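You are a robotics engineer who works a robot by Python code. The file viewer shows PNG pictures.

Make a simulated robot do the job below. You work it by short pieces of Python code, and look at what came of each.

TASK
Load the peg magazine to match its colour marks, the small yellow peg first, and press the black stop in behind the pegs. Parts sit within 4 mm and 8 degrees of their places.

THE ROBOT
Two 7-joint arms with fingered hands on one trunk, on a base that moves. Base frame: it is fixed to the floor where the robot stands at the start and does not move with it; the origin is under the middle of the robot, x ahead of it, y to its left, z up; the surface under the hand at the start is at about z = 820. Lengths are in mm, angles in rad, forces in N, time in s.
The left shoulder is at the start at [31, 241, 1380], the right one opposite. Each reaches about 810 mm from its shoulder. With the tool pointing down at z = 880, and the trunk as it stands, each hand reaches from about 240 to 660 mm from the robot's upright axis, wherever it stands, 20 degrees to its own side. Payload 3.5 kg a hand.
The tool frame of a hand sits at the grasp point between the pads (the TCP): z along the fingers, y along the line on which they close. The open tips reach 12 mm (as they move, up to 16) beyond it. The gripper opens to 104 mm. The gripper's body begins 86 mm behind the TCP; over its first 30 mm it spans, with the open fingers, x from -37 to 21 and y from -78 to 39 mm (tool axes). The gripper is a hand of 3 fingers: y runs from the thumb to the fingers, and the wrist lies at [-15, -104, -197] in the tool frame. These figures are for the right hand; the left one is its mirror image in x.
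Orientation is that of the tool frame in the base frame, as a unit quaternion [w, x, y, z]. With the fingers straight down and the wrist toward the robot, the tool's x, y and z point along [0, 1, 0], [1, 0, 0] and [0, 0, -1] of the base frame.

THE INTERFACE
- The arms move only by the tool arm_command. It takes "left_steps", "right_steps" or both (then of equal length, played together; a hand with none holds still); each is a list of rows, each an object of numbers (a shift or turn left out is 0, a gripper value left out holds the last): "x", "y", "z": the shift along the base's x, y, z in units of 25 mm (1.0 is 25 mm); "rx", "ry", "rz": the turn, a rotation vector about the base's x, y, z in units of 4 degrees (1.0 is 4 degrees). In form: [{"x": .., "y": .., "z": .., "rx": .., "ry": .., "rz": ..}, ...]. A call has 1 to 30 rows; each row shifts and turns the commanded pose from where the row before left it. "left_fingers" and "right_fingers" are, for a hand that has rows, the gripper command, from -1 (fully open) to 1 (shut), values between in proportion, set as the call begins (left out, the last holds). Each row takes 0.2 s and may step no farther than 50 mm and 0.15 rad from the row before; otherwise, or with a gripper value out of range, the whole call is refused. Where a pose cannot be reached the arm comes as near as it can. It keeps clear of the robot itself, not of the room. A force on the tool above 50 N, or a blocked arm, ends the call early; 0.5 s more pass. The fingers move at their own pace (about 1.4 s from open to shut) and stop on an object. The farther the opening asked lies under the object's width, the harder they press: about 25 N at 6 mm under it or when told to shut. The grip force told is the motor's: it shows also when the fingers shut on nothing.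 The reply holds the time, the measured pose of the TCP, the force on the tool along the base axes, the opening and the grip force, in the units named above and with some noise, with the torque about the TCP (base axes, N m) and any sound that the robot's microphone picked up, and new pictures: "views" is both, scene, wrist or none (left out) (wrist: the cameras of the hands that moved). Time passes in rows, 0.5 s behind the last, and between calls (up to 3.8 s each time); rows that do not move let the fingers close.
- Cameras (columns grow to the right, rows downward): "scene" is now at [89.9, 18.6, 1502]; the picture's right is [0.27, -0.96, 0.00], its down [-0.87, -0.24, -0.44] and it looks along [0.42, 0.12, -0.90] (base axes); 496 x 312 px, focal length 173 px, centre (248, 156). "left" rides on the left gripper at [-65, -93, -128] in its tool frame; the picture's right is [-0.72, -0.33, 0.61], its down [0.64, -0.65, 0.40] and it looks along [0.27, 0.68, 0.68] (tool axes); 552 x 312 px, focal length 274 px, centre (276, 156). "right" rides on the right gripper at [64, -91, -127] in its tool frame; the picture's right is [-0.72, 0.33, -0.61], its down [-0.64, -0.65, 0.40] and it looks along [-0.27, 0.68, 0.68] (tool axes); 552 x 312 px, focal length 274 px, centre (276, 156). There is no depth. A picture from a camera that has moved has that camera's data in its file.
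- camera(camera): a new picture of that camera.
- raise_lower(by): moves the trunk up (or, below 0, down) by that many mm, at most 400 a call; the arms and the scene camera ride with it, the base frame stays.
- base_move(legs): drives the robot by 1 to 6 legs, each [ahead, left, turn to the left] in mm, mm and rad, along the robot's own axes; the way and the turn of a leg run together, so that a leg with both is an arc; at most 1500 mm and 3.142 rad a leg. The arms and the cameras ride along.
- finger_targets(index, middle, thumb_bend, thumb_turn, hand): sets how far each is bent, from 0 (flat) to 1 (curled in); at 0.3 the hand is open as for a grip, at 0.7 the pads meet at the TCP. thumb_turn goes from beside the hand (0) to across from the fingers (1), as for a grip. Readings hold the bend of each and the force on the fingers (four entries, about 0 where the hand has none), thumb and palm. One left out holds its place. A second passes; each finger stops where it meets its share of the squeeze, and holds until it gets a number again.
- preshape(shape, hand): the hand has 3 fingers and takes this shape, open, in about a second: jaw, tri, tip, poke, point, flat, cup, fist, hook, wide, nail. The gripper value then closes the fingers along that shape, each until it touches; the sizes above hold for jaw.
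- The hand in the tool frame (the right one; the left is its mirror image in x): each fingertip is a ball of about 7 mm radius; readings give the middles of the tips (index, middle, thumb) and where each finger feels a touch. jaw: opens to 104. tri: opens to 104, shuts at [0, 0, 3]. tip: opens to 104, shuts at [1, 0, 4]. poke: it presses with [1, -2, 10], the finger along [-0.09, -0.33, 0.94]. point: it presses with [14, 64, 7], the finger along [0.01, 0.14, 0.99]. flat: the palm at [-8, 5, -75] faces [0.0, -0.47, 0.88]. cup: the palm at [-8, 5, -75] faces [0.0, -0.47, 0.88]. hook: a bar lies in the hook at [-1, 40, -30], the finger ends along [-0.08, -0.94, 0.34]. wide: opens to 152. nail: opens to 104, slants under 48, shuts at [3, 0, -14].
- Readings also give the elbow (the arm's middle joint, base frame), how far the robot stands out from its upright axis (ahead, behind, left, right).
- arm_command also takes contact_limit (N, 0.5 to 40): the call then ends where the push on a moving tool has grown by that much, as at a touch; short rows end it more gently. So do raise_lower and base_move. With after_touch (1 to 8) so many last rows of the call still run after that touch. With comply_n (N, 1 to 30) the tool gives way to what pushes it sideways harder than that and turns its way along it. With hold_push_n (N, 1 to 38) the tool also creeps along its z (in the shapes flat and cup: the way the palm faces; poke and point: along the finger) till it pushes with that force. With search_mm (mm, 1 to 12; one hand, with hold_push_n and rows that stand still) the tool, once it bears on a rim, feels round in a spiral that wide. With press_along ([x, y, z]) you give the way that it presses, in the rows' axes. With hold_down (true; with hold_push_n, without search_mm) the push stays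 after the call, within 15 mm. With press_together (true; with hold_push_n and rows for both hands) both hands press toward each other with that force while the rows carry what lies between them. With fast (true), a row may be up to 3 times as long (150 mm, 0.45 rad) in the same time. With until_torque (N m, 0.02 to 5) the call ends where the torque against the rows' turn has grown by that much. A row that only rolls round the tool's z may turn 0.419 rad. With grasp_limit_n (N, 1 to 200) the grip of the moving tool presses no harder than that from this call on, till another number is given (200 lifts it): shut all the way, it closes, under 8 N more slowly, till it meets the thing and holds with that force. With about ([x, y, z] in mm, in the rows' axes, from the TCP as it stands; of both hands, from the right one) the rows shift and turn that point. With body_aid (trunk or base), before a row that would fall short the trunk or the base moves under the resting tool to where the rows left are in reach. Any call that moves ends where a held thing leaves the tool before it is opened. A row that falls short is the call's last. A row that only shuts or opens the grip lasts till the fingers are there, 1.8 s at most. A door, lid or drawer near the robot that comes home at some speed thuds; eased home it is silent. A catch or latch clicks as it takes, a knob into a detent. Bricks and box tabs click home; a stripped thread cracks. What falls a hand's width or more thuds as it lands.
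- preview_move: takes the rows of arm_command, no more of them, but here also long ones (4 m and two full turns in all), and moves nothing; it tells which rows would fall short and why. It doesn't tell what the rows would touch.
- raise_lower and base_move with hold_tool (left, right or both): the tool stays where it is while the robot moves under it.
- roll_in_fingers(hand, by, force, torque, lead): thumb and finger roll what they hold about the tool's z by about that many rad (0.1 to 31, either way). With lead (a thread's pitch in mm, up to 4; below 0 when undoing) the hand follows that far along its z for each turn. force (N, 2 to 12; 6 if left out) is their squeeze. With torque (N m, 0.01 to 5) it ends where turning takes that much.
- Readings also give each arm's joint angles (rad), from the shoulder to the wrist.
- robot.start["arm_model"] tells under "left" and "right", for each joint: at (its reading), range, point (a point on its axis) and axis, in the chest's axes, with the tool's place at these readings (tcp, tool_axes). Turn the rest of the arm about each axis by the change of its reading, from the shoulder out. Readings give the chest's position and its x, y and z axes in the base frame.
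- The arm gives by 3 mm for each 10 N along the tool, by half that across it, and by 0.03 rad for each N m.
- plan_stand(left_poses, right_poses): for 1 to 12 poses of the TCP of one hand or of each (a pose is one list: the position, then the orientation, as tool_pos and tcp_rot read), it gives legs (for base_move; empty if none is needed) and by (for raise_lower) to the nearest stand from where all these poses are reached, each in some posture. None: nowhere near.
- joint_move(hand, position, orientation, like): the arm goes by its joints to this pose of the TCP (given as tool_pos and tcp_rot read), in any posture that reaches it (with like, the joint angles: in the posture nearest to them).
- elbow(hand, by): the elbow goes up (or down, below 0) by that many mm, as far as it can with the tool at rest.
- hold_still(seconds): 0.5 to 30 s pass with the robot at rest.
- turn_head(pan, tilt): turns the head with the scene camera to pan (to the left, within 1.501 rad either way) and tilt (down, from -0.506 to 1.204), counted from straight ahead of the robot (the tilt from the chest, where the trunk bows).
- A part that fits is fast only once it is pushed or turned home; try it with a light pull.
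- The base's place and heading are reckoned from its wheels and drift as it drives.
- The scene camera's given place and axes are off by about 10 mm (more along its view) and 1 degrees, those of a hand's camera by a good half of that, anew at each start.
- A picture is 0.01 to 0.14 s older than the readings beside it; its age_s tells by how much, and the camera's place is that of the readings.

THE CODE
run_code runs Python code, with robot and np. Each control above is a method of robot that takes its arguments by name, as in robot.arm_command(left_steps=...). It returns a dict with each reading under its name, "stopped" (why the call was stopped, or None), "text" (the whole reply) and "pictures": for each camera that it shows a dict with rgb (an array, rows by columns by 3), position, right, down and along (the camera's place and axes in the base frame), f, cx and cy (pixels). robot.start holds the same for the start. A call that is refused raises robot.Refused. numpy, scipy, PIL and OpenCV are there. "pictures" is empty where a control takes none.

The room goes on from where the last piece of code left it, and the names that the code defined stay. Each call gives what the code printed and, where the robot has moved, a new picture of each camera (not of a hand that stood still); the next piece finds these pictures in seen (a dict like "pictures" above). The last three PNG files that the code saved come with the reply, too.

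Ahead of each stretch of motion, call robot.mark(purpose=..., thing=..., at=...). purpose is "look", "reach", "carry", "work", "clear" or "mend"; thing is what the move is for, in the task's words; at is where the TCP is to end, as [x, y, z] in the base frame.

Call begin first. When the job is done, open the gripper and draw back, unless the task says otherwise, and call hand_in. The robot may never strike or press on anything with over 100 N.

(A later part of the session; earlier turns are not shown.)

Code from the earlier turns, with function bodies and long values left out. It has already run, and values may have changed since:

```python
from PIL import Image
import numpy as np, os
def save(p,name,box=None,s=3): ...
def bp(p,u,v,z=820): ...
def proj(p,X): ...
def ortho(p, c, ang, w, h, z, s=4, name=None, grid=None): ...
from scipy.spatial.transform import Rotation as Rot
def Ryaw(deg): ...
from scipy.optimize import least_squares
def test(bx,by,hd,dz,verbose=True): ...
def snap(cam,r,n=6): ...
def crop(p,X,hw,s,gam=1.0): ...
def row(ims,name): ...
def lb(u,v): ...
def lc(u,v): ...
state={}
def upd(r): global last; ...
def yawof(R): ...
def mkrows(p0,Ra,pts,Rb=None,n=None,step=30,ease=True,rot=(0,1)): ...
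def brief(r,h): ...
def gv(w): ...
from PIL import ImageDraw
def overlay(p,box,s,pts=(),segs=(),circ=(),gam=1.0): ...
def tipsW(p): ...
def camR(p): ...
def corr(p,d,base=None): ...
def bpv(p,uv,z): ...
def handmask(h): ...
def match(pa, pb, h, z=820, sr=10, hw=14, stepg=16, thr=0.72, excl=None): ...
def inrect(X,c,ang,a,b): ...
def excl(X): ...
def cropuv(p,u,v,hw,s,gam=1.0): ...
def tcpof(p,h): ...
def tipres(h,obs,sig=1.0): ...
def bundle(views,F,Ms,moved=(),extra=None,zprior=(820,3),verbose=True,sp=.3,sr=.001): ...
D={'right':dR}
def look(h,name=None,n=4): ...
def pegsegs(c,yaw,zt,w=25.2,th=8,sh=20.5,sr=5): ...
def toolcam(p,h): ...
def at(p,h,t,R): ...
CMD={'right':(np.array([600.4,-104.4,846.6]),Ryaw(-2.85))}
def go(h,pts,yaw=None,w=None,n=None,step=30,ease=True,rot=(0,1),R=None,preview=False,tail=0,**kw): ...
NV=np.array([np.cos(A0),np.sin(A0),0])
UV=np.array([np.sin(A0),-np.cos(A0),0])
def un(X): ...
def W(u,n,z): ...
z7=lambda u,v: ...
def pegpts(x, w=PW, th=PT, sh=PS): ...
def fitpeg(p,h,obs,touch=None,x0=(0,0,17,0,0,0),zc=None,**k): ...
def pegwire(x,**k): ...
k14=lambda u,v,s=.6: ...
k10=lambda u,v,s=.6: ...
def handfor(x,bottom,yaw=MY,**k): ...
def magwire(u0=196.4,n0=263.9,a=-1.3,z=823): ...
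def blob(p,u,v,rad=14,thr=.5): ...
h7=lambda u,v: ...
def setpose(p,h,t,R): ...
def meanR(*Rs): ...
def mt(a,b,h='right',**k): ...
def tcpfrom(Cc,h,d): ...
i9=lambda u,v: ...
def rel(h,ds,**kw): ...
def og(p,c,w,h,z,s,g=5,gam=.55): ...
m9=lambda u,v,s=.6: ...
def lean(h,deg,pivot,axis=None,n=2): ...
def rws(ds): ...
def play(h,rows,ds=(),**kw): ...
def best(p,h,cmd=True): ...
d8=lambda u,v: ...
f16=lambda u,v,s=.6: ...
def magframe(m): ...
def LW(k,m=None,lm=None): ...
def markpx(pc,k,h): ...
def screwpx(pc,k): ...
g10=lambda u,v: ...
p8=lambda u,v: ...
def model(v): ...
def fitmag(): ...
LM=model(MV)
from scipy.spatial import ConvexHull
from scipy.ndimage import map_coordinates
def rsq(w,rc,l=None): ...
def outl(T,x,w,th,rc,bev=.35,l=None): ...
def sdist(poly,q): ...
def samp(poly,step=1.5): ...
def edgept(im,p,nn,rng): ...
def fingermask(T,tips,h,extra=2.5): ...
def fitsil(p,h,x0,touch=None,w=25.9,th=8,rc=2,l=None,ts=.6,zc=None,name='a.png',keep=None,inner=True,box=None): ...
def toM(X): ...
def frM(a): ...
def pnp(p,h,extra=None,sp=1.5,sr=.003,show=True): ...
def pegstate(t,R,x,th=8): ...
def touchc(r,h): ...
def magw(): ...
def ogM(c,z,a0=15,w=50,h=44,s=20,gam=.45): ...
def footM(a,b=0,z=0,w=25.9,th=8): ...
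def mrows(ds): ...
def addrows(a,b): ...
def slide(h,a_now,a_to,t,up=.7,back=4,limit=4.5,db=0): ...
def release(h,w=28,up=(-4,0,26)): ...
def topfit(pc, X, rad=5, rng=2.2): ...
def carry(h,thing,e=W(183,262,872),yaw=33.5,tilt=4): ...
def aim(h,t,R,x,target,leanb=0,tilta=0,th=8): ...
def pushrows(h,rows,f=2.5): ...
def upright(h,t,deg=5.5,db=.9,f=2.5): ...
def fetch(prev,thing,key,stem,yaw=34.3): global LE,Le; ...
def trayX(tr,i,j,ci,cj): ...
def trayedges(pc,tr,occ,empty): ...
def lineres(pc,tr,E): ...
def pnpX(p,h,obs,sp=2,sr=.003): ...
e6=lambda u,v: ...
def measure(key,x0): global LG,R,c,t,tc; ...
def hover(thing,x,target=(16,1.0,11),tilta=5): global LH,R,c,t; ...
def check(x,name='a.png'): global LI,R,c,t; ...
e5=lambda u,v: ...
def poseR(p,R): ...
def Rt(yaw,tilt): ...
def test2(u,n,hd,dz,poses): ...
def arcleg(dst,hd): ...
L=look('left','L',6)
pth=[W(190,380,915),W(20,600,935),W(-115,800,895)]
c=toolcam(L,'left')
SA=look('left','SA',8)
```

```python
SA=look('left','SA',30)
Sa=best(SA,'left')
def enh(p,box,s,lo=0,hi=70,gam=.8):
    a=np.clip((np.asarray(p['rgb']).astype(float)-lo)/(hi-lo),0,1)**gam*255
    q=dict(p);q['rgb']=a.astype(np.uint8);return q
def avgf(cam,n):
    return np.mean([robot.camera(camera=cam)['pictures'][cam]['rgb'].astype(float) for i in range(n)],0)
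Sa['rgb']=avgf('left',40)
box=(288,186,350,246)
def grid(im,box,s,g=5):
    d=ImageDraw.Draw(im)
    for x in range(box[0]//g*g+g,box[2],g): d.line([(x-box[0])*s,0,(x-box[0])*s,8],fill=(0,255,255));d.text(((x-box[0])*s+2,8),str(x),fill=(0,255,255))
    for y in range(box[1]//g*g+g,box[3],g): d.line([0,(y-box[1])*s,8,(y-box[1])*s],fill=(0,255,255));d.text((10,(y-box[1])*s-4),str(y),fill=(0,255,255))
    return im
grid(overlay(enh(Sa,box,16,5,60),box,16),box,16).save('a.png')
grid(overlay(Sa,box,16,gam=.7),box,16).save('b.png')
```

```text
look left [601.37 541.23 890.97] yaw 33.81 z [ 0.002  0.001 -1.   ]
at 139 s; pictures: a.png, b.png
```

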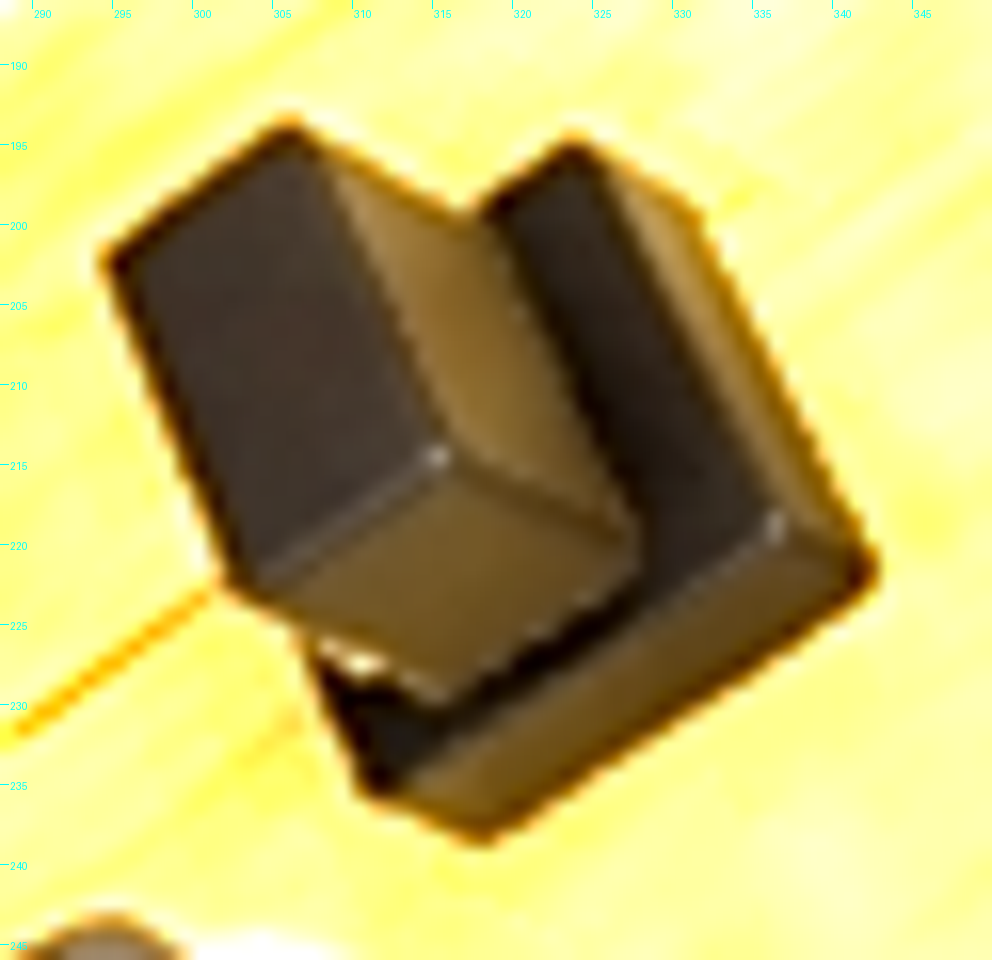

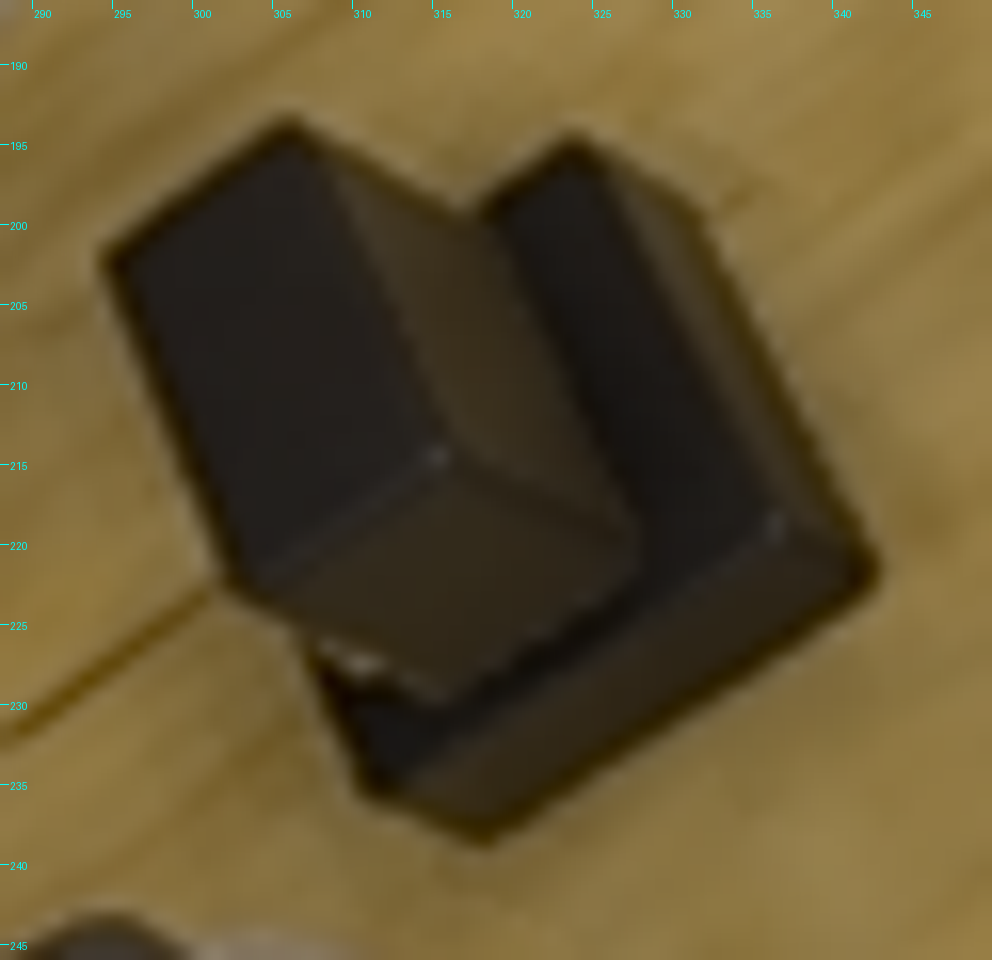

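```python
def stoppts(x):
    # x: u,n,yaw,fx,fy,fh,hx,hy,hh,ox,oy ; local x = right (u), y = away (n)
    u,n,yw,fx,fy,fh,hx,hy,hh,ox,oy=x
    a=np.radians(yw);ey=np.array([np.cos(a),np.sin(a),0]);ex=np.array([np.sin(a),-np.cos(a),0]);c=W(u,n,819.6);ez=np.array([0,0,1.])
    o={}
    for nm,(wx,wy,z0,z1,cx,cy) in dict(f=(fx,fy,0,fh,0,0),h=(hx,hy,fh,hh,ox,oy)).items():
        for sx,kx in((1,'R'),(-1,'L')):
            for sy,ky in((1,'F'),(-1,'N')):
                for z,kz in((z0,'0'),(z1,'1')): o[nm+kx+ky+kz]=c+ex*(cx+sx*wx/2)+ey*(cy+sy*wy/2)+ez*z
    return o
ob={'hRF1':(306.1,193.2),'hLF1':(294.3,202.1),'hLN1':(302.5,223.0),'hRN1':(315.8,214.4),'hRN0':(328.1,221.0),'hLN0':(315.5,230.2),
'fRF1':(323.9,194.3),'fRN1':(336.9,218.8),'fLN1':(311.0,235.8),'fRF0':(331.6,199.3),'fRN0':(343.1,221.8),'fLN0':(318.2,239.0)}
print(un(bp(Sa,343.1,221.8,819.6)),un(bp(Sa,318.2,239,819.6)),un(bp(Sa,331.6,199.3,819.6)))
def f(x):
    o=stoppts(x);return np.r_[np.concatenate([proj(Sa,o[k])-uv for k,uv in ob.items()]),x[9]*.5,x[10]*.5]
s=least_squares(f,[-112,830,34,26,26,10,12,22,34,0,0]);xs=s.x;print(xs.round(2),s.fun.round(1))
def stopsegs(o):
    L=[]
    for nm in 'fh':
        for z in '01': L.append([o[nm+k+z] for k in('RF','LF','LN','RN','RF')])
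        for k in('RF','LF','LN','RN'): L.append([o[nm+k+'0'],o[nm+k+'1']])
    return L
overlay(enh(Sa,box,16,5,110),box,16,segs=stopsegs(stoppts(xs))).save('a.png')
```

```text
[-102.143  811.795  819.6  ] [-128.221  812.683  819.6  ] [-100.587  834.576  819.6  ]
[-114.38  823.96   30.68   26.02   23.9    11.77   12.81   20.36   30.86   -0.29    0.42] [-0.   0.1 -0.4  0.1  0.1  0.6 -0.1  0.1  0.3 -0.1  0.3 -0.8  0.4  0.3 -0.4 -0.2 -0.3 -0.  -0.4 -0.4  0.4  0.5  0.1 -0.2 -0.1  0.2]
at 139 s; pictures: a.png
```

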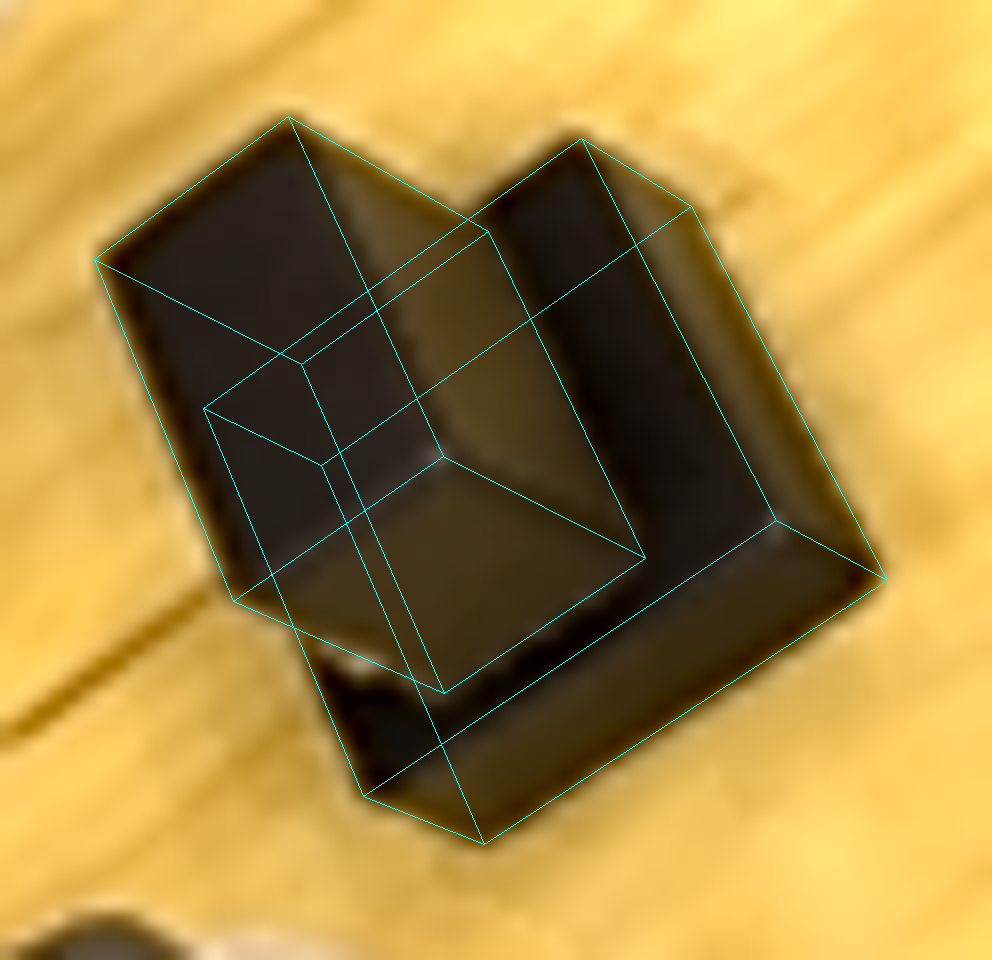

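```python
pics={k:v for k,v in globals().items() if isinstance(v,dict) and 'rgb' in v and 'position' in v}
for k,v in pics.items():
    X=frM((14,0,0));d=X-v['position'];z=d@v['along']
    if z>0:
        uv=proj(v,X)
        if 0<uv[0]<v['rgb'].shape[1] and 0<uv[1]<v['rgb'].shape[0] and np.linalg.norm(d)<330: print(k,uv.round(),'cam',toM(v['position']).round(),v.get('name'))
print(LM)
```

```text
RG [174. 222.] cam [-15. -78. 193.] RG
G [178. 216.] cam [-17. -88. 205.] RG
RH [239. 226.] cam [ -50. -101.  155.] RH
H [238. 220.] cam [ -51. -112.  167.] RH
RI [244. 224.] cam [ -50. -100.  150.] RI
I [242. 217.] cam [ -51. -112.  160.] RI
RJ [244. 224.] cam [ -50. -101.  150.] RJ
J [242. 218.] cam [ -51. -112.  160.] RJ
RK [249. 220.] cam [ -50. -100.  143.] RK
K [247. 215.] cam [ -51. -112.  154.] RK
RL [234. 210.] cam [ -37. -100.  144.] RL
RM [234. 209.] cam [-38. -92. 153.] RM
M [234. 205.] cam [ -40. -102.  166.] RM
RN [229. 207.] cam [-34. -92. 155.] RN
N [229. 202.] cam [ -35. -101.  166.] RN
RO [213. 191.] cam [-31. -92. 147.] RO
O [213. 187.] cam [ -33. -101.  159.] RO
RP [74. 71.] cam [ 67. -93. 148.] RP
Pp [90. 76.] cam [  65. -103.  159.] RP
RQ [44. 97.] cam [ 78. -94. 195.] RQ
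Q [ 58. 100.] cam [  76. -104.  206.] RQ
LG [353. 210.] cam [  51. -106.  167.] LG_green
Lg [357. 215.] cam [ 54. -99. 174.] LG2
pc [366. 217.] cam [ 55. -98. 178.] LG
LH [312. 231.] cam [  80. -110.  154.] LH
Lh [313. 234.] cam [  94. -109.  152.] LH2
LI [301. 224.] cam [  81. -101.  152.] LI
Li [309. 226.] cam [ 92. -98. 154.] LI
LJ [271. 248.] cam [  99. -100.  157.] LJ
Lj [277. 253.] cam [ 101. -100.  162.] LJ
LK [300. 252.] cam [  93. -102.  189.] LK
{'iFL': array([ 0.   , 13.337,  6.728]), 'fFL': array([ 0.   , 13.337,  0.   ]), 'iNL': array([  0.   , -13.337,   6.728]), 'oFL': array([-3.796, 17.134,  6.728]), 'oNL': array([ -3.796, -17.134,   6.728]), 'bNL': array([ -3.796, -17.134,   0.   ]), 'oNR': array([ 31.039, -17.134,   6.728]), 'flNL': array([ -3.796, -26.935,   0.   ]), 'lipN': array([ 31.192, -17.301,  11.541]), 'lipF': array([31.192, 17.301, 11.541]), 's1': array([  3.693, -22.498,   1.528]), 's2': array([ 21.839, -22.498,   1.528]), 'gF': array([41.331, 12.482, 11.641]), 'gN': array([ 41.331, -22.159,   0.1  ]), 'wF': array([67.457, 12.482, 11.641]), 'wN': array([ 67.457, -22.159,   0.1  ]), 'rF': array([93.582, 12.482, 11.641]), 'rN': array([ 93.582, -22.159,   0.1  ]), 'bF': array([119.708,  12.482,  11.641]), 'bN': array([119.708, -22.159,   0.1  ]), 'yF': array([145.834,  12.482,  11.641]), 'yN': array([145.834, -22.159,   0.1  ])}
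at 139 s; pictures: none, as the robot has not moved
```

```python
ims=[]
for k in ['RG','RQ','LG','LK']:
    v=pics[k];uv=proj(v,frM((14,0,0)));uv[0]=max(uv[0],46)
    ims.append(cropuv(v,uv[0],uv[1],45,9,.55))
row(ims[:2],'a.png');row(ims[2:],'b.png')
v=pics['RP'];cropuv(v,74,71,50,10,.55).save('c.png')
```

```text
at 139 s; pictures: a.png, b.png, c.png
```

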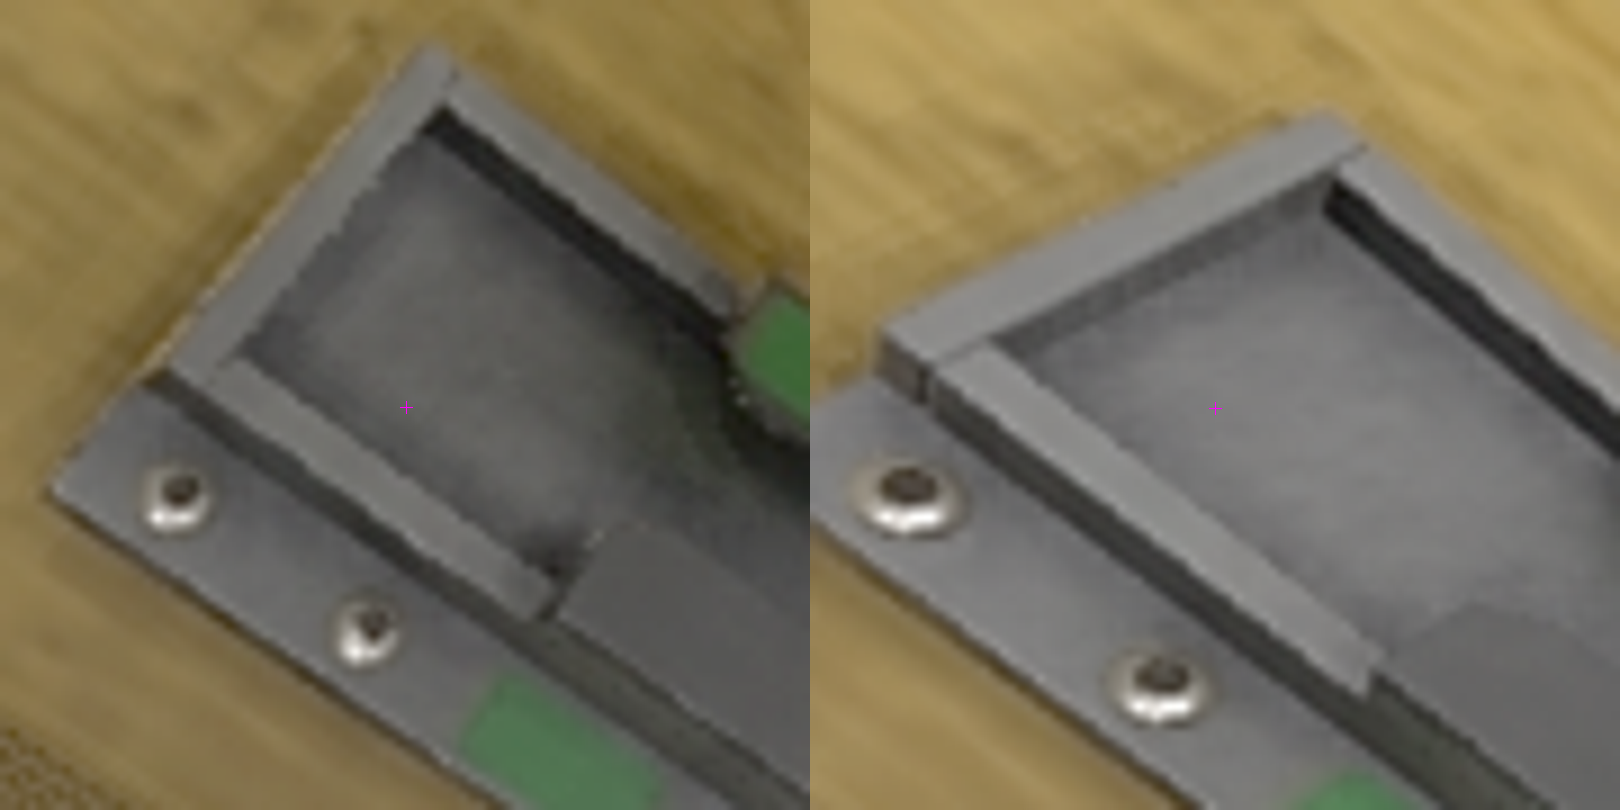

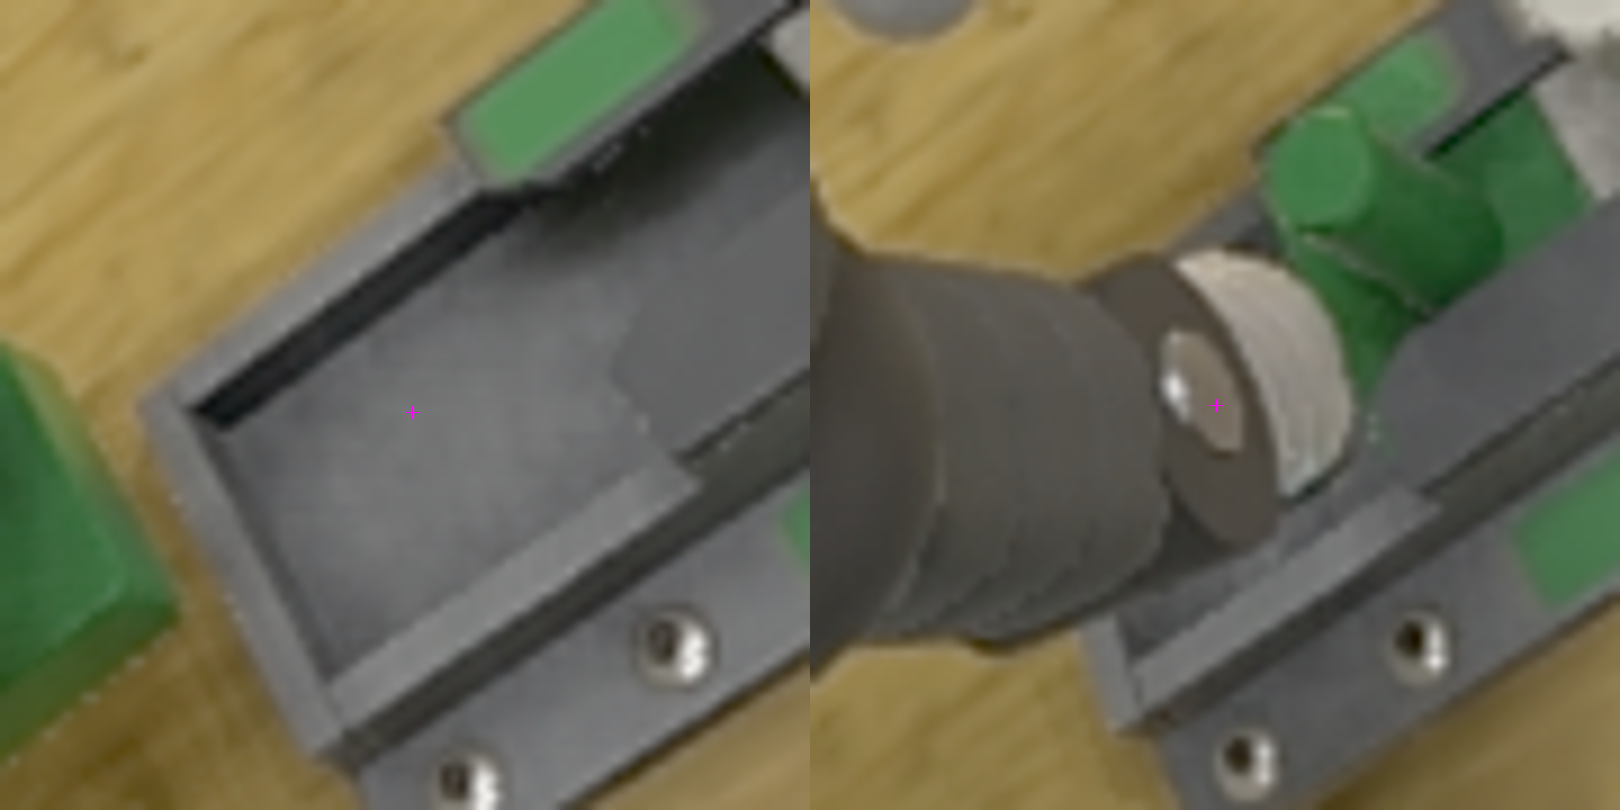

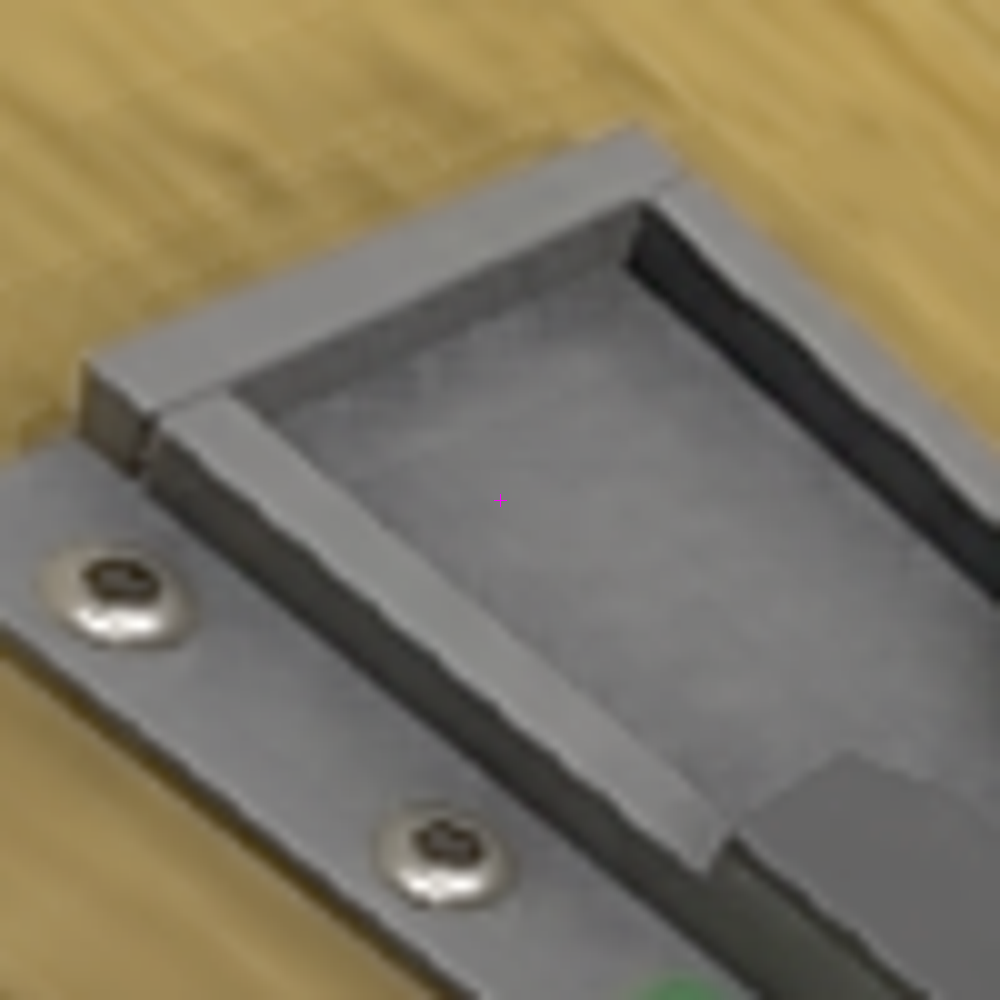

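```python
Xs0=W(-114.4,824,832);ims=[]
for k,v in pics.items():
    d=Xs0-v['position'];z=d@v['along']
    if z>0:
        uv=proj(v,Xs0)
        if 0<uv[0]<v['rgb'].shape[1] and 0<uv[1]<v['rgb'].shape[0] and v['f']>200:
            print(k,uv.round(),'cam rel',un(v['position']).round()-un(Xs0).round(),'mm/px %.2f'%(z/v['f']))
            if k not in('SA','Sa','c'): ims.append(cropuv(v,uv[0],uv[1],20,8,.6))
if ims: row(ims[:5],'a.png')
print(Sa['rgb'][224:231,306:315].round().astype(int).reshape(7,-1))
print(Sa['rgb'][228,300].round())
im=ortho(enh(Sa,box,16,5,110),Xs0,np.radians(30.7),50,50,831.4,18,None,5);Image.fromarray(im).save('b.png')
```

```text
LA [272. 191.] cam rel [ -23. -398.  407.] mm/px 2.07
LB [286.  58.] cam rel [ -35. -659.  407.] mm/px 2.67
LC [236.   2.] cam rel [ -36. -659.  218.] mm/px 2.20
c [255. 244.] cam rel [ 153. -930. -964.] mm/px 4.68
T [255. 244.] cam rel [ 153. -930. -964.] mm/px 4.68
L [ 20. 293.] cam rel [ 356. -634.  180.] mm/px 1.88
Ld [233.   3.] cam rel [  15. -570.  180.] mm/px 1.89
LE [204.   2.] cam rel [  52. -572.  148.] mm/px 1.84
Le [209.   7.] cam rel [  54. -571.  152.] mm/px 1.86
LF [204.   1.] cam rel [  50. -571.  148.] mm/px 1.84
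Lf [209.   6.] cam rel [  52. -570.  153.] mm/px 1.86
LG [143. 119.] cam rel [ 359. -668.  158.] mm/px 2.53
Lg [141. 117.] cam rel [ 362. -662.  165.] mm/px 2.51
pc [146. 124.] cam rel [ 362. -660.  169.] mm/px 2.53
LH [133. 134.] cam rel [ 388. -673.  145.] mm/px 2.55
Lh [166. 112.] cam rel [ 402. -673.  143.] mm/px 2.67
LI [112. 123.] cam rel [ 389. -665.  143.] mm/px 2.44
Li [147.  97.] cam rel [ 400. -661.  145.] mm/px 2.55
LJ [ 96. 125.] cam rel [ 407. -664.  149.] mm/px 2.41
Lj [103. 128.] cam rel [ 409. -663.  153.] mm/px 2.44
LK [111. 130.] cam rel [ 401. -665.  180.] mm/px 2.49
LM1 [ 19. 294.] cam rel [ 355. -634.  180.] mm/px 1.87
SA [313. 210.] cam rel [  66. -114.  187.] mm/px 0.81
Sa [317. 215.] cam rel [  68. -114.  191.] mm/px 0.82
[[27 19  6 26 19  8 25 19  9 25 19  9 25 19 10 26 20 10 25 19 10 25 19 10 25 19 10]
 [46 36 16 32 23  9 31 23 10 27 20  7 25 18  6 25 18  7 25 19  9 24 18  9 24 19  9]
 [55 42 18 34 23  5 50 40 25 42 32 18 37 28 13 31 23  9 26 18  7 25 18  8 24 18  9]
 [72 58 31 30 19  0 22 13  0 43 34 20 67 58 43 51 43 29 30 23 11 26 20  9 24 18  8]
 [80 65 36 44 32 11 10  2  0 15  8  0 26 20  9 19 13  3 20 14  5 31 26 17 29 23 14]
 [76 60 29 60 47 24 20 12  0  7  2  0  7  3  0  7  3  0  8  5  0 14 10  5 23 19 12]
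 [72 54 21 70 56 29 30 20  3  9  3  0  9  6  4  9  7  5  8  7  5  9  7  4 11  9  5]]
[94. 72. 31.]
at 139 s; pictures: a.png, b.png
```

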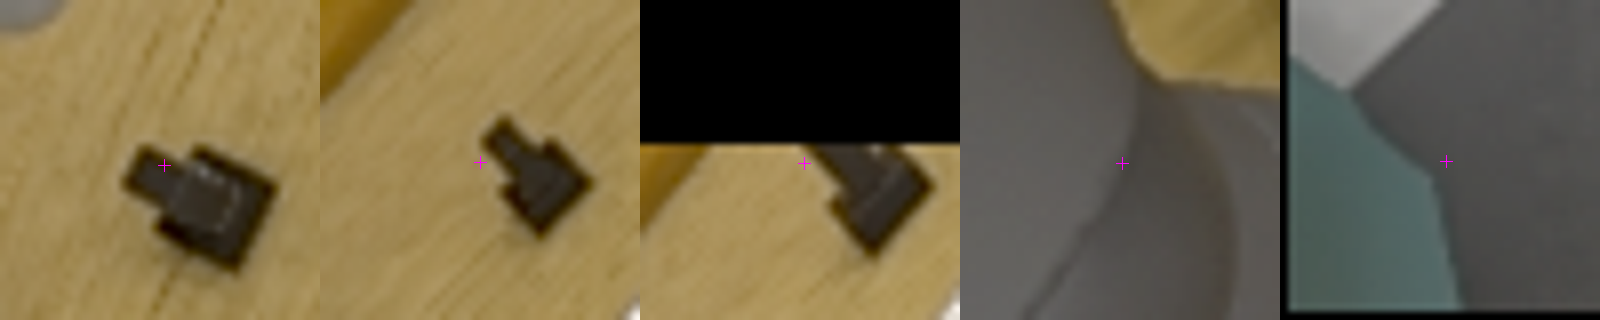

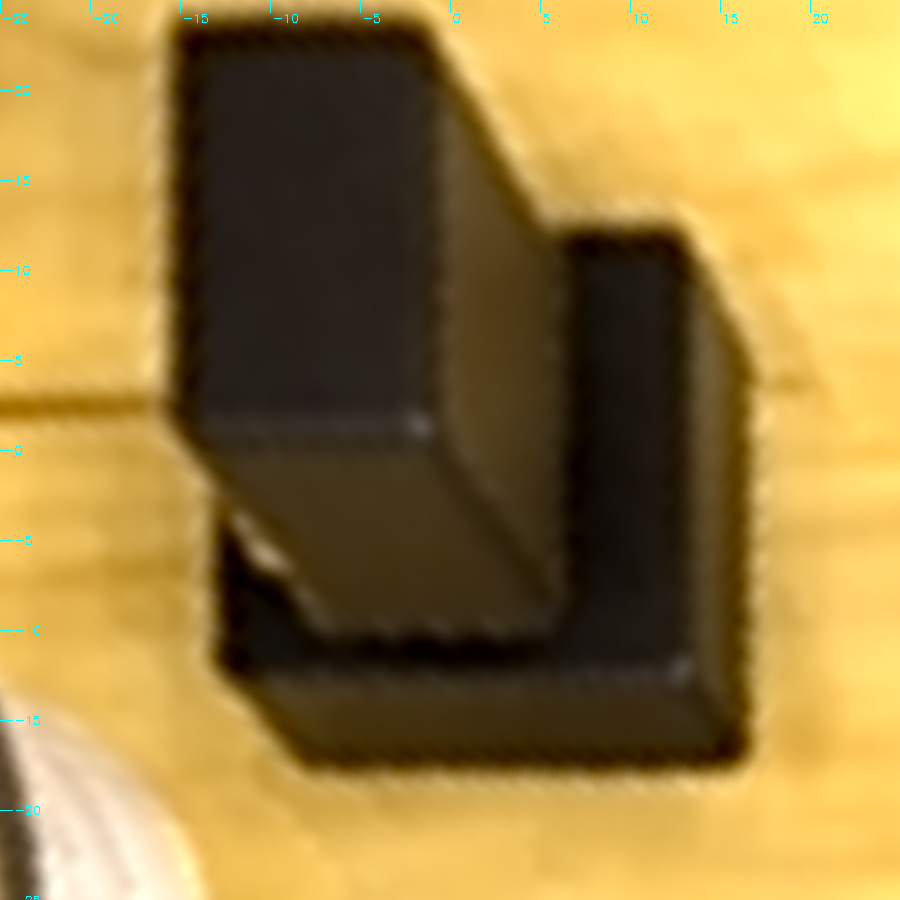

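```python
Rg=Ryaw(30.7);hc=W(-114.6,824.2,846.5);pg=hc-Rg@np.array([2,0.3,0])
print(un(pg),un(CMD['left'][0]),un(Sa['position']))
robot.mark(purpose='reach',thing='black stop',at=[float(x) for x in pg])
r=go('left',[pg+W(0,-4,26),pg],R=Rg,n=5,rot=(0,.6))
SB=look('left','SB',8);Sb=best(SB,'left');Sb['rgb']=avgf('left',30)
box=(262,180,352,270)
grid(overlay(enh(Sb,box,11,3,120),box,11,segs=stopsegs(stoppts(xs))),box,11).save('a.png')
grid(overlay(enh(Sb,box,11,3,80),box,11),box,11).save('b.png')
```

```text
[-112.621  823.785  846.5  ] [-112.  803.  892.] [ -46.412  710.474 1022.676]
left t 140.6 stopped None pos [618.2, 554.6, 846.0] yaw 30.67 z [-0.002 -0.003 -1.   ] F [0.9, -0.4, -1.1] T [-0.01, 0.0, 0.01] w 39.0 gf 0.0
   tips [[-5.5, 28.4, 3.4], [10.5, 28.8, 3.8], [-0.2, -28.5, 3.1]] ff [0.0, 0.0, 0.1, 0.1, 0.0, 0.1] q [1.127, 0.813, -0.82, 0.749, 0.831, -0.881, 0.445]
  look left [618.31 553.83 846.28] yaw 30.75 z [-0.002 -0.003 -1.   ]
at 141 s; pictures: scene, left, a.png, b.png
```

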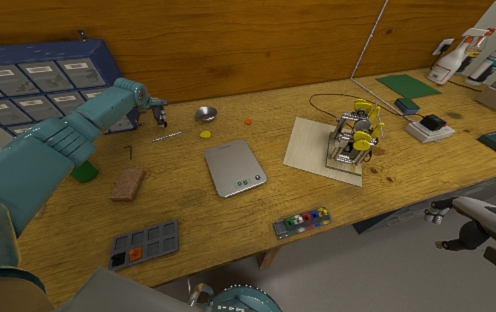

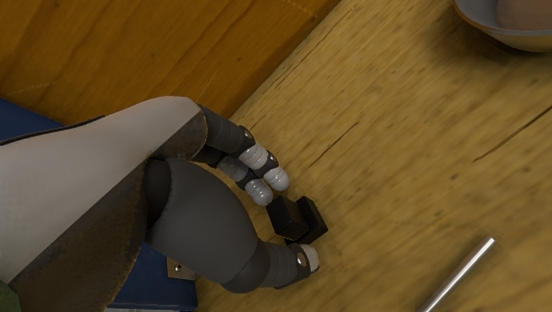

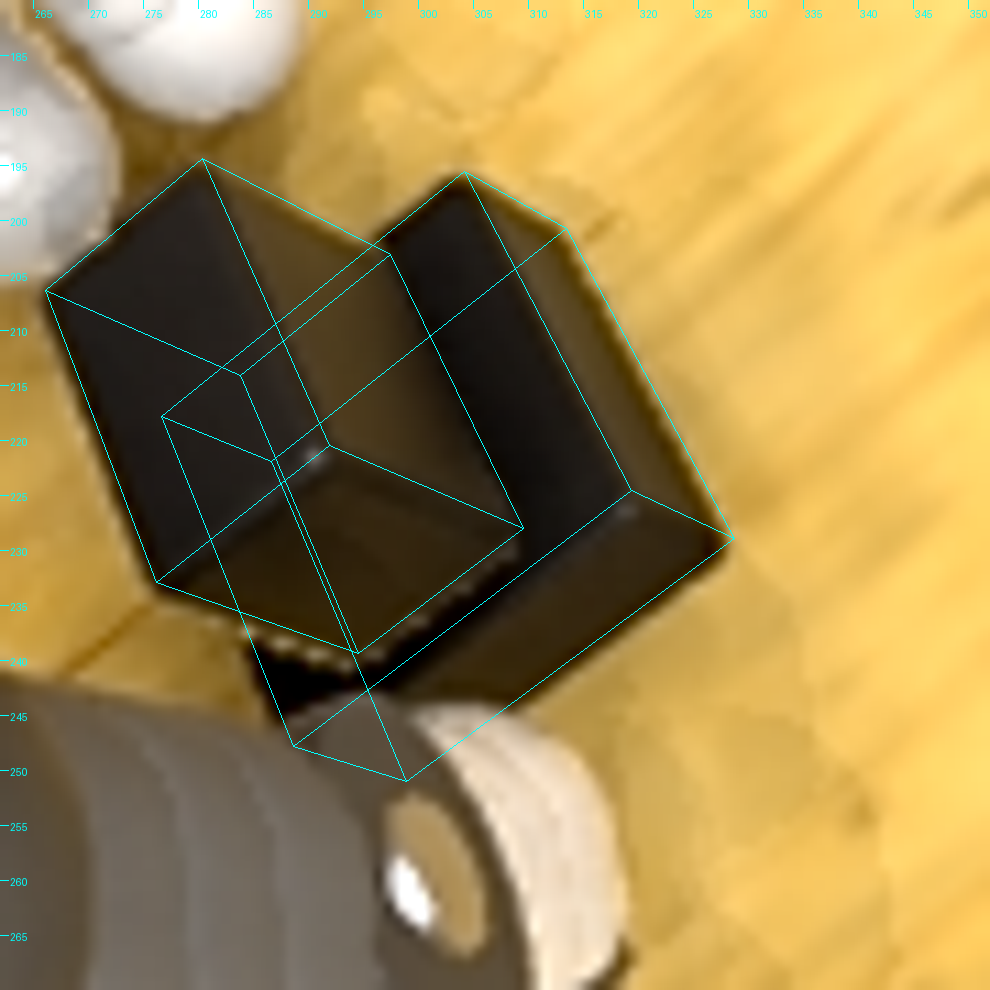

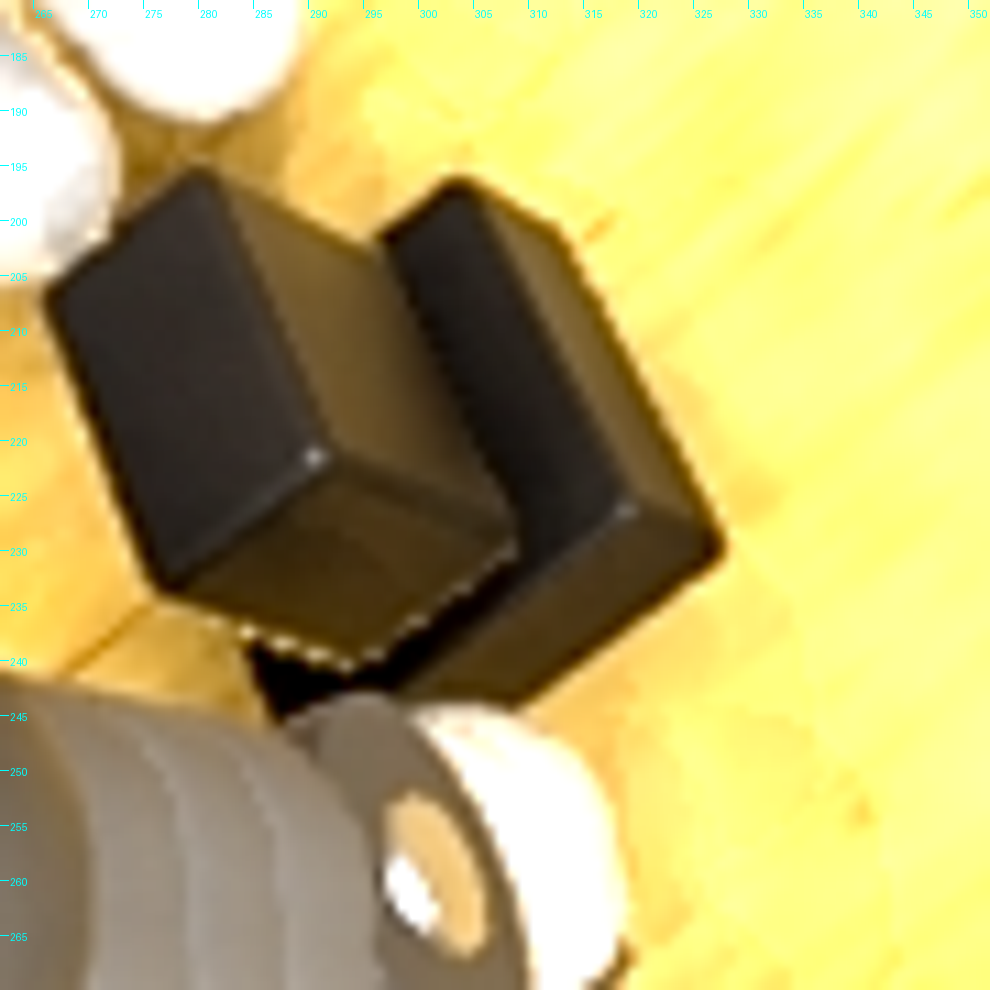

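```python
def rbox(c,Rm,half,r):
    g=np.array([[sx,sy,sz] for sx in(-1,1) for sy in(-1,1) for sz in(-1,1)])*(np.array(half)-r)
    i=np.arange(150)+.5;ph=np.arccos(1-2*i/150);tt=np.pi*(1+5**.5)*i;sph=np.c_[np.cos(tt)*np.sin(ph),np.sin(tt)*np.sin(ph),np.cos(ph)]
    return c+((g[:,None,:]+r*sph[None]).reshape(-1,3))@Rm.T
def stophulls(p,c,Rm,d):
    fx,fy,fh,hx,hy,hh,r=d;out=[]
    for cz,half in((fh/2,(fx/2,fy/2,fh/2)),((hh+fh-3)/2,(hx/2,hy/2,(hh-fh+3)/2))):
        uv=proj(p,rbox(c+Rm[:,2]*cz,Rm,half,r));H=ConvexHull(uv);out.append((uv[H.vertices],H.equations))
    return out
def sd(Hs,q): return np.min([np.max(q@e[:,:2].T+e[:,2],1) for v,e in Hs],0)
def stopedges(p,Hs,occ,minc=25,rng=2.5):
    g=np.asarray(p['rgb'],float)[...,:2].mean(2);E=[]
    for v,e in Hs:
        for a,b in zip(v,np.roll(v,-1,0)):
            l=np.linalg.norm(b-a)
            if l<5: continue
            t=(b-a)/l;nn=np.array([t[1],-t[0]])
            for s_ in np.arange(1.5,l-1.5,1.):
                q=a+t*s_
                if sd(Hs,np.array([q+nn*3]))[0]<2.2 or occ(np.array([q,q+nn*3])).any(): continue
                k=np.arange(-rng-1.5,rng+1.51,.1);Q=q+k[:,None]*nn;vv=map_coordinates(g,[Q[:,1]-.5,Q[:,0]-.5],order=3,mode='nearest',prefilter=True)
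                gr=np.gradient(vv);m=np.abs(k)<=rng;j=np.argmax(np.where(m,gr,-9))
                if gr[j]*10*1.5<minc or abs(k[j])>rng-.15: continue
                w_=np.clip(gr-gr[j]*.5,0,None)*(np.abs(k-k[j])<1.5);E.append(q+nn*(w_@k/w_.sum()))
    return np.array(E)
def Rstop(yaw,tx=0,ty=0):
    a=np.radians(yaw);return Rot.from_rotvec(UV*np.radians(tx)+NV*np.radians(ty)).as_matrix()@np.array([[np.sin(a),-np.cos(a),0],[np.cos(a),np.sin(a),0],[0,0,1]]).T
occs=[fingermask(toolcam(q,'left'),q['tips'],'left',3) for q in (SA,SB)]
y=np.array([-114.4,824,819.6,30.7,-114.6,823.3,819.6,30.7,26,24,11.8,12.8,20.4,31,.8])
for it in range(3):
    Es=[stopedges(q,stophulls(q,W(*y[4*i:4*i+3]),Rstop(y[4*i+3]),y[8:]),occs[i],minc=18) for i,q in enumerate((Sa,Sb))]
    def f(y):
        r=[sd(stophulls(q,W(*y[4*i:4*i+3]),Rstop(y[4*i+3]),y[8:]),Es[i])/.2 for i,q in enumerate((Sa,Sb))]
        r=np.concatenate(r);return np.r_[r/np.sqrt(1+r*r/9),(y[2]-819.6)/.5,(y[6]-819.6)/.5,(y[3]-y[7])/.3,(y[14]-.8)/.1,(y[:2]-y[4:6])/1.]
    s=least_squares(f,y,diff_step=1e-4,x_scale=1.);y=s.x
    print(y.round(2),[len(e) for e in Es],np.sqrt(np.mean(s.fun**2))*.2)
print(np.sqrt(np.diag(np.linalg.inv(s.jac.T@s.jac))).round(2))
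def showfit(q,Hs,E,box,sc,hi=120):
    im=overlay(enh(q,box,sc,3,hi),box,sc);d=ImageDraw.Draw(im)
    for v,e in Hs: d.line([tuple(x) for x in (np.r_[v,v[:1]]-box[:2])*sc],fill=(0,255,255))
    for x in (E-box[:2])*sc: d.ellipse([x[0]-2,x[1]-2,x[0]+2,x[1]+2],fill=(255,0,255))
    return im
row([showfit(q,stophulls(q,W(*y[4*i:4*i+3]),Rstop(y[4*i+3]),y[8:]),Es[i],b,10) for i,(q,b) in enumerate(((Sa,(285,185,355,255)),(Sb,(262,185,335,255))))],'a.png')
ys=y.copy()
```

```text
[-114.37  824.1   819.33   30.5  -114.64  823.52  819.87   30.37   26.53   25.22   12.5    13.26   21.07   31.95    0.79] [116, 114] 0.09751999284059137
[-114.41  824.16  819.22   30.5  -114.63  823.5   819.92   30.41   26.55   25.24   12.48   13.22   21.11   31.99    0.79] [118, 115] 0.10082088266359789
[-114.41  824.16  819.22   30.5  -114.63  823.5   819.92   30.41   26.55   25.24   12.48   13.22   21.11   31.99    0.79] [118, 115] 0.10093010991517724
[0.14 0.23 0.4  0.15 0.13 0.2  0.32 0.14 0.1  0.12 0.14 0.09 0.12 0.12 0.1 ]
at 141 s; pictures: a.png
```

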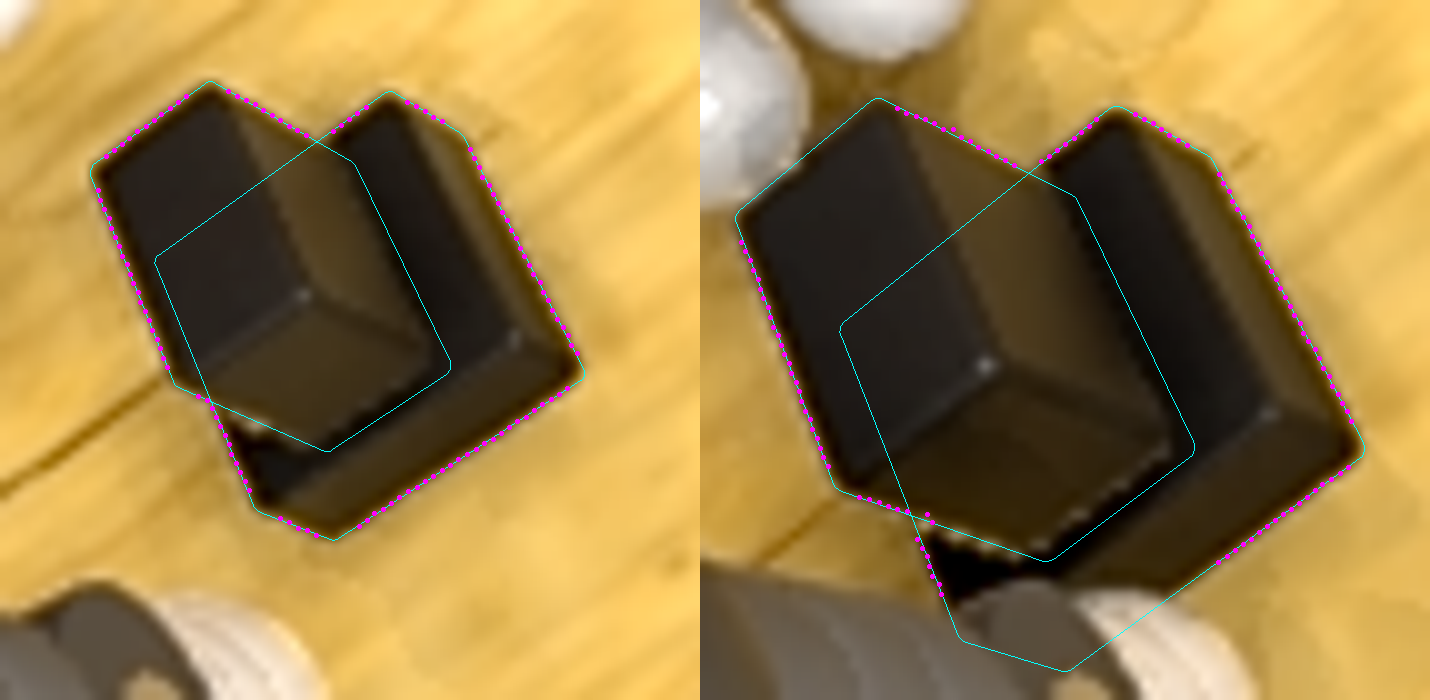

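```python
SD=ys[8:].copy()
t,R=tcpfrom(Sb,'left',D['left'])
print('stop in tool',(R.T@(W(*ys[4:7])-t)).round(2),'yaw',yawof(R))
r=robot.arm_command(left_steps=[{}]*8,left_fingers=gv(10),grasp_limit_n=14);upd(r);brief(r,'left')
```

```text
stop in tool [ 1.33  0.58 26.33] yaw 30.705268790150505
left t 143.0 stopped None pos [618.2, 554.7, 845.6] yaw 30.77 z [-0.002 -0.003 -1.   ] F [0.1, 0.3, -0.5] T [-0.02, -0.02, 0.0] w 17.1 gf 13.5
   tips [[-7.5, 17.7, 3.3], [10.9, 11.5, 3.4], [0.4, -12.5, 1.2]] ff [9.7, 1.2, 0.0, 0.0, 10.5, 0.0] q [1.126, 0.813, -0.82, 0.749, 0.831, -0.881, 0.445]
    left_mean force [0.2, 0.02, 0.11]
    left_touch [[-5.0, 14.3, 4.1], [5.8, 12.7, 3.3], [-0.2, -8.2, 3.0]]
    right_mean force [-0.15, 0.07, 0.08]
at 143 s; pictures: scene, left
```

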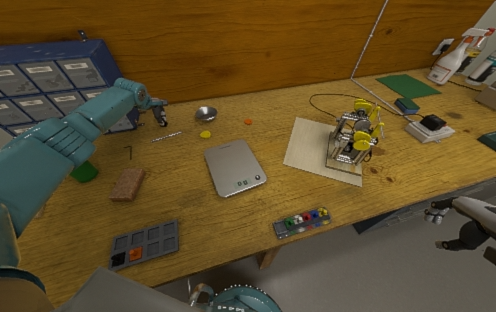

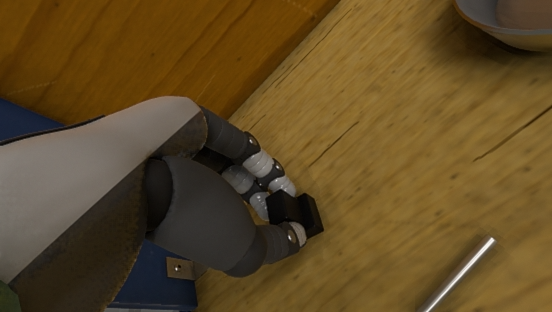

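```python
SC=look('left','SC',8);SC['rgb']=avgf('left',30)
def stopT(x):  # pose in tool frame: bottom centre, small rotations about tool axes
    return x[:3],Rot.from_rotvec(np.radians(x[3:6])).as_matrix()@np.diag([-1.,1,-1])
def fitstop(P,x0,prior=(9,9,1,5,5,9),box=(255,180,335,260),rng=2.5,minc=14,occm=3,name='a.png'):
    c=toolcam(P,'left');occ=fingermask(c,P['tips'],'left',occm);x=np.array(x0,float)
    for it in range(4):
        E=stopedges(c,stophulls(c,*stopT(x),SD),occ,minc=minc,rng=rng if it<2 else 1.2)
        def f(x):
            r=sd(stophulls(c,*stopT(x),SD),E)/.2;return np.r_[r/np.sqrt(1+r*r/9),(x-x0)/prior]
        s=least_squares(f,x,diff_step=None,x_scale=1.);x=s.x
    print('stop in tool',x.round(2),len(E),'rms %.2f'%(np.sqrt(np.mean(s.fun**2))*.2),'sd',np.sqrt(np.diag(np.linalg.inv(s.jac.T@s.jac))).round(2))
    showfit(c,stophulls(c,*stopT(x),SD),E,box,12).save(name);return x
box=(255,180,335,260)
c=toolcam(SC,'left');grid(showfit(c,stophulls(c,*stopT(np.array([1.3,2.5,26.3,0,0,0])),SD),np.zeros((0,2)),box,12,90),box,12).save('b.png')
```

```text
look left [618.29 553.92 845.85] yaw 30.77 z [-0.001 -0.003 -1.   ]
at 143 s; pictures: b.png
```

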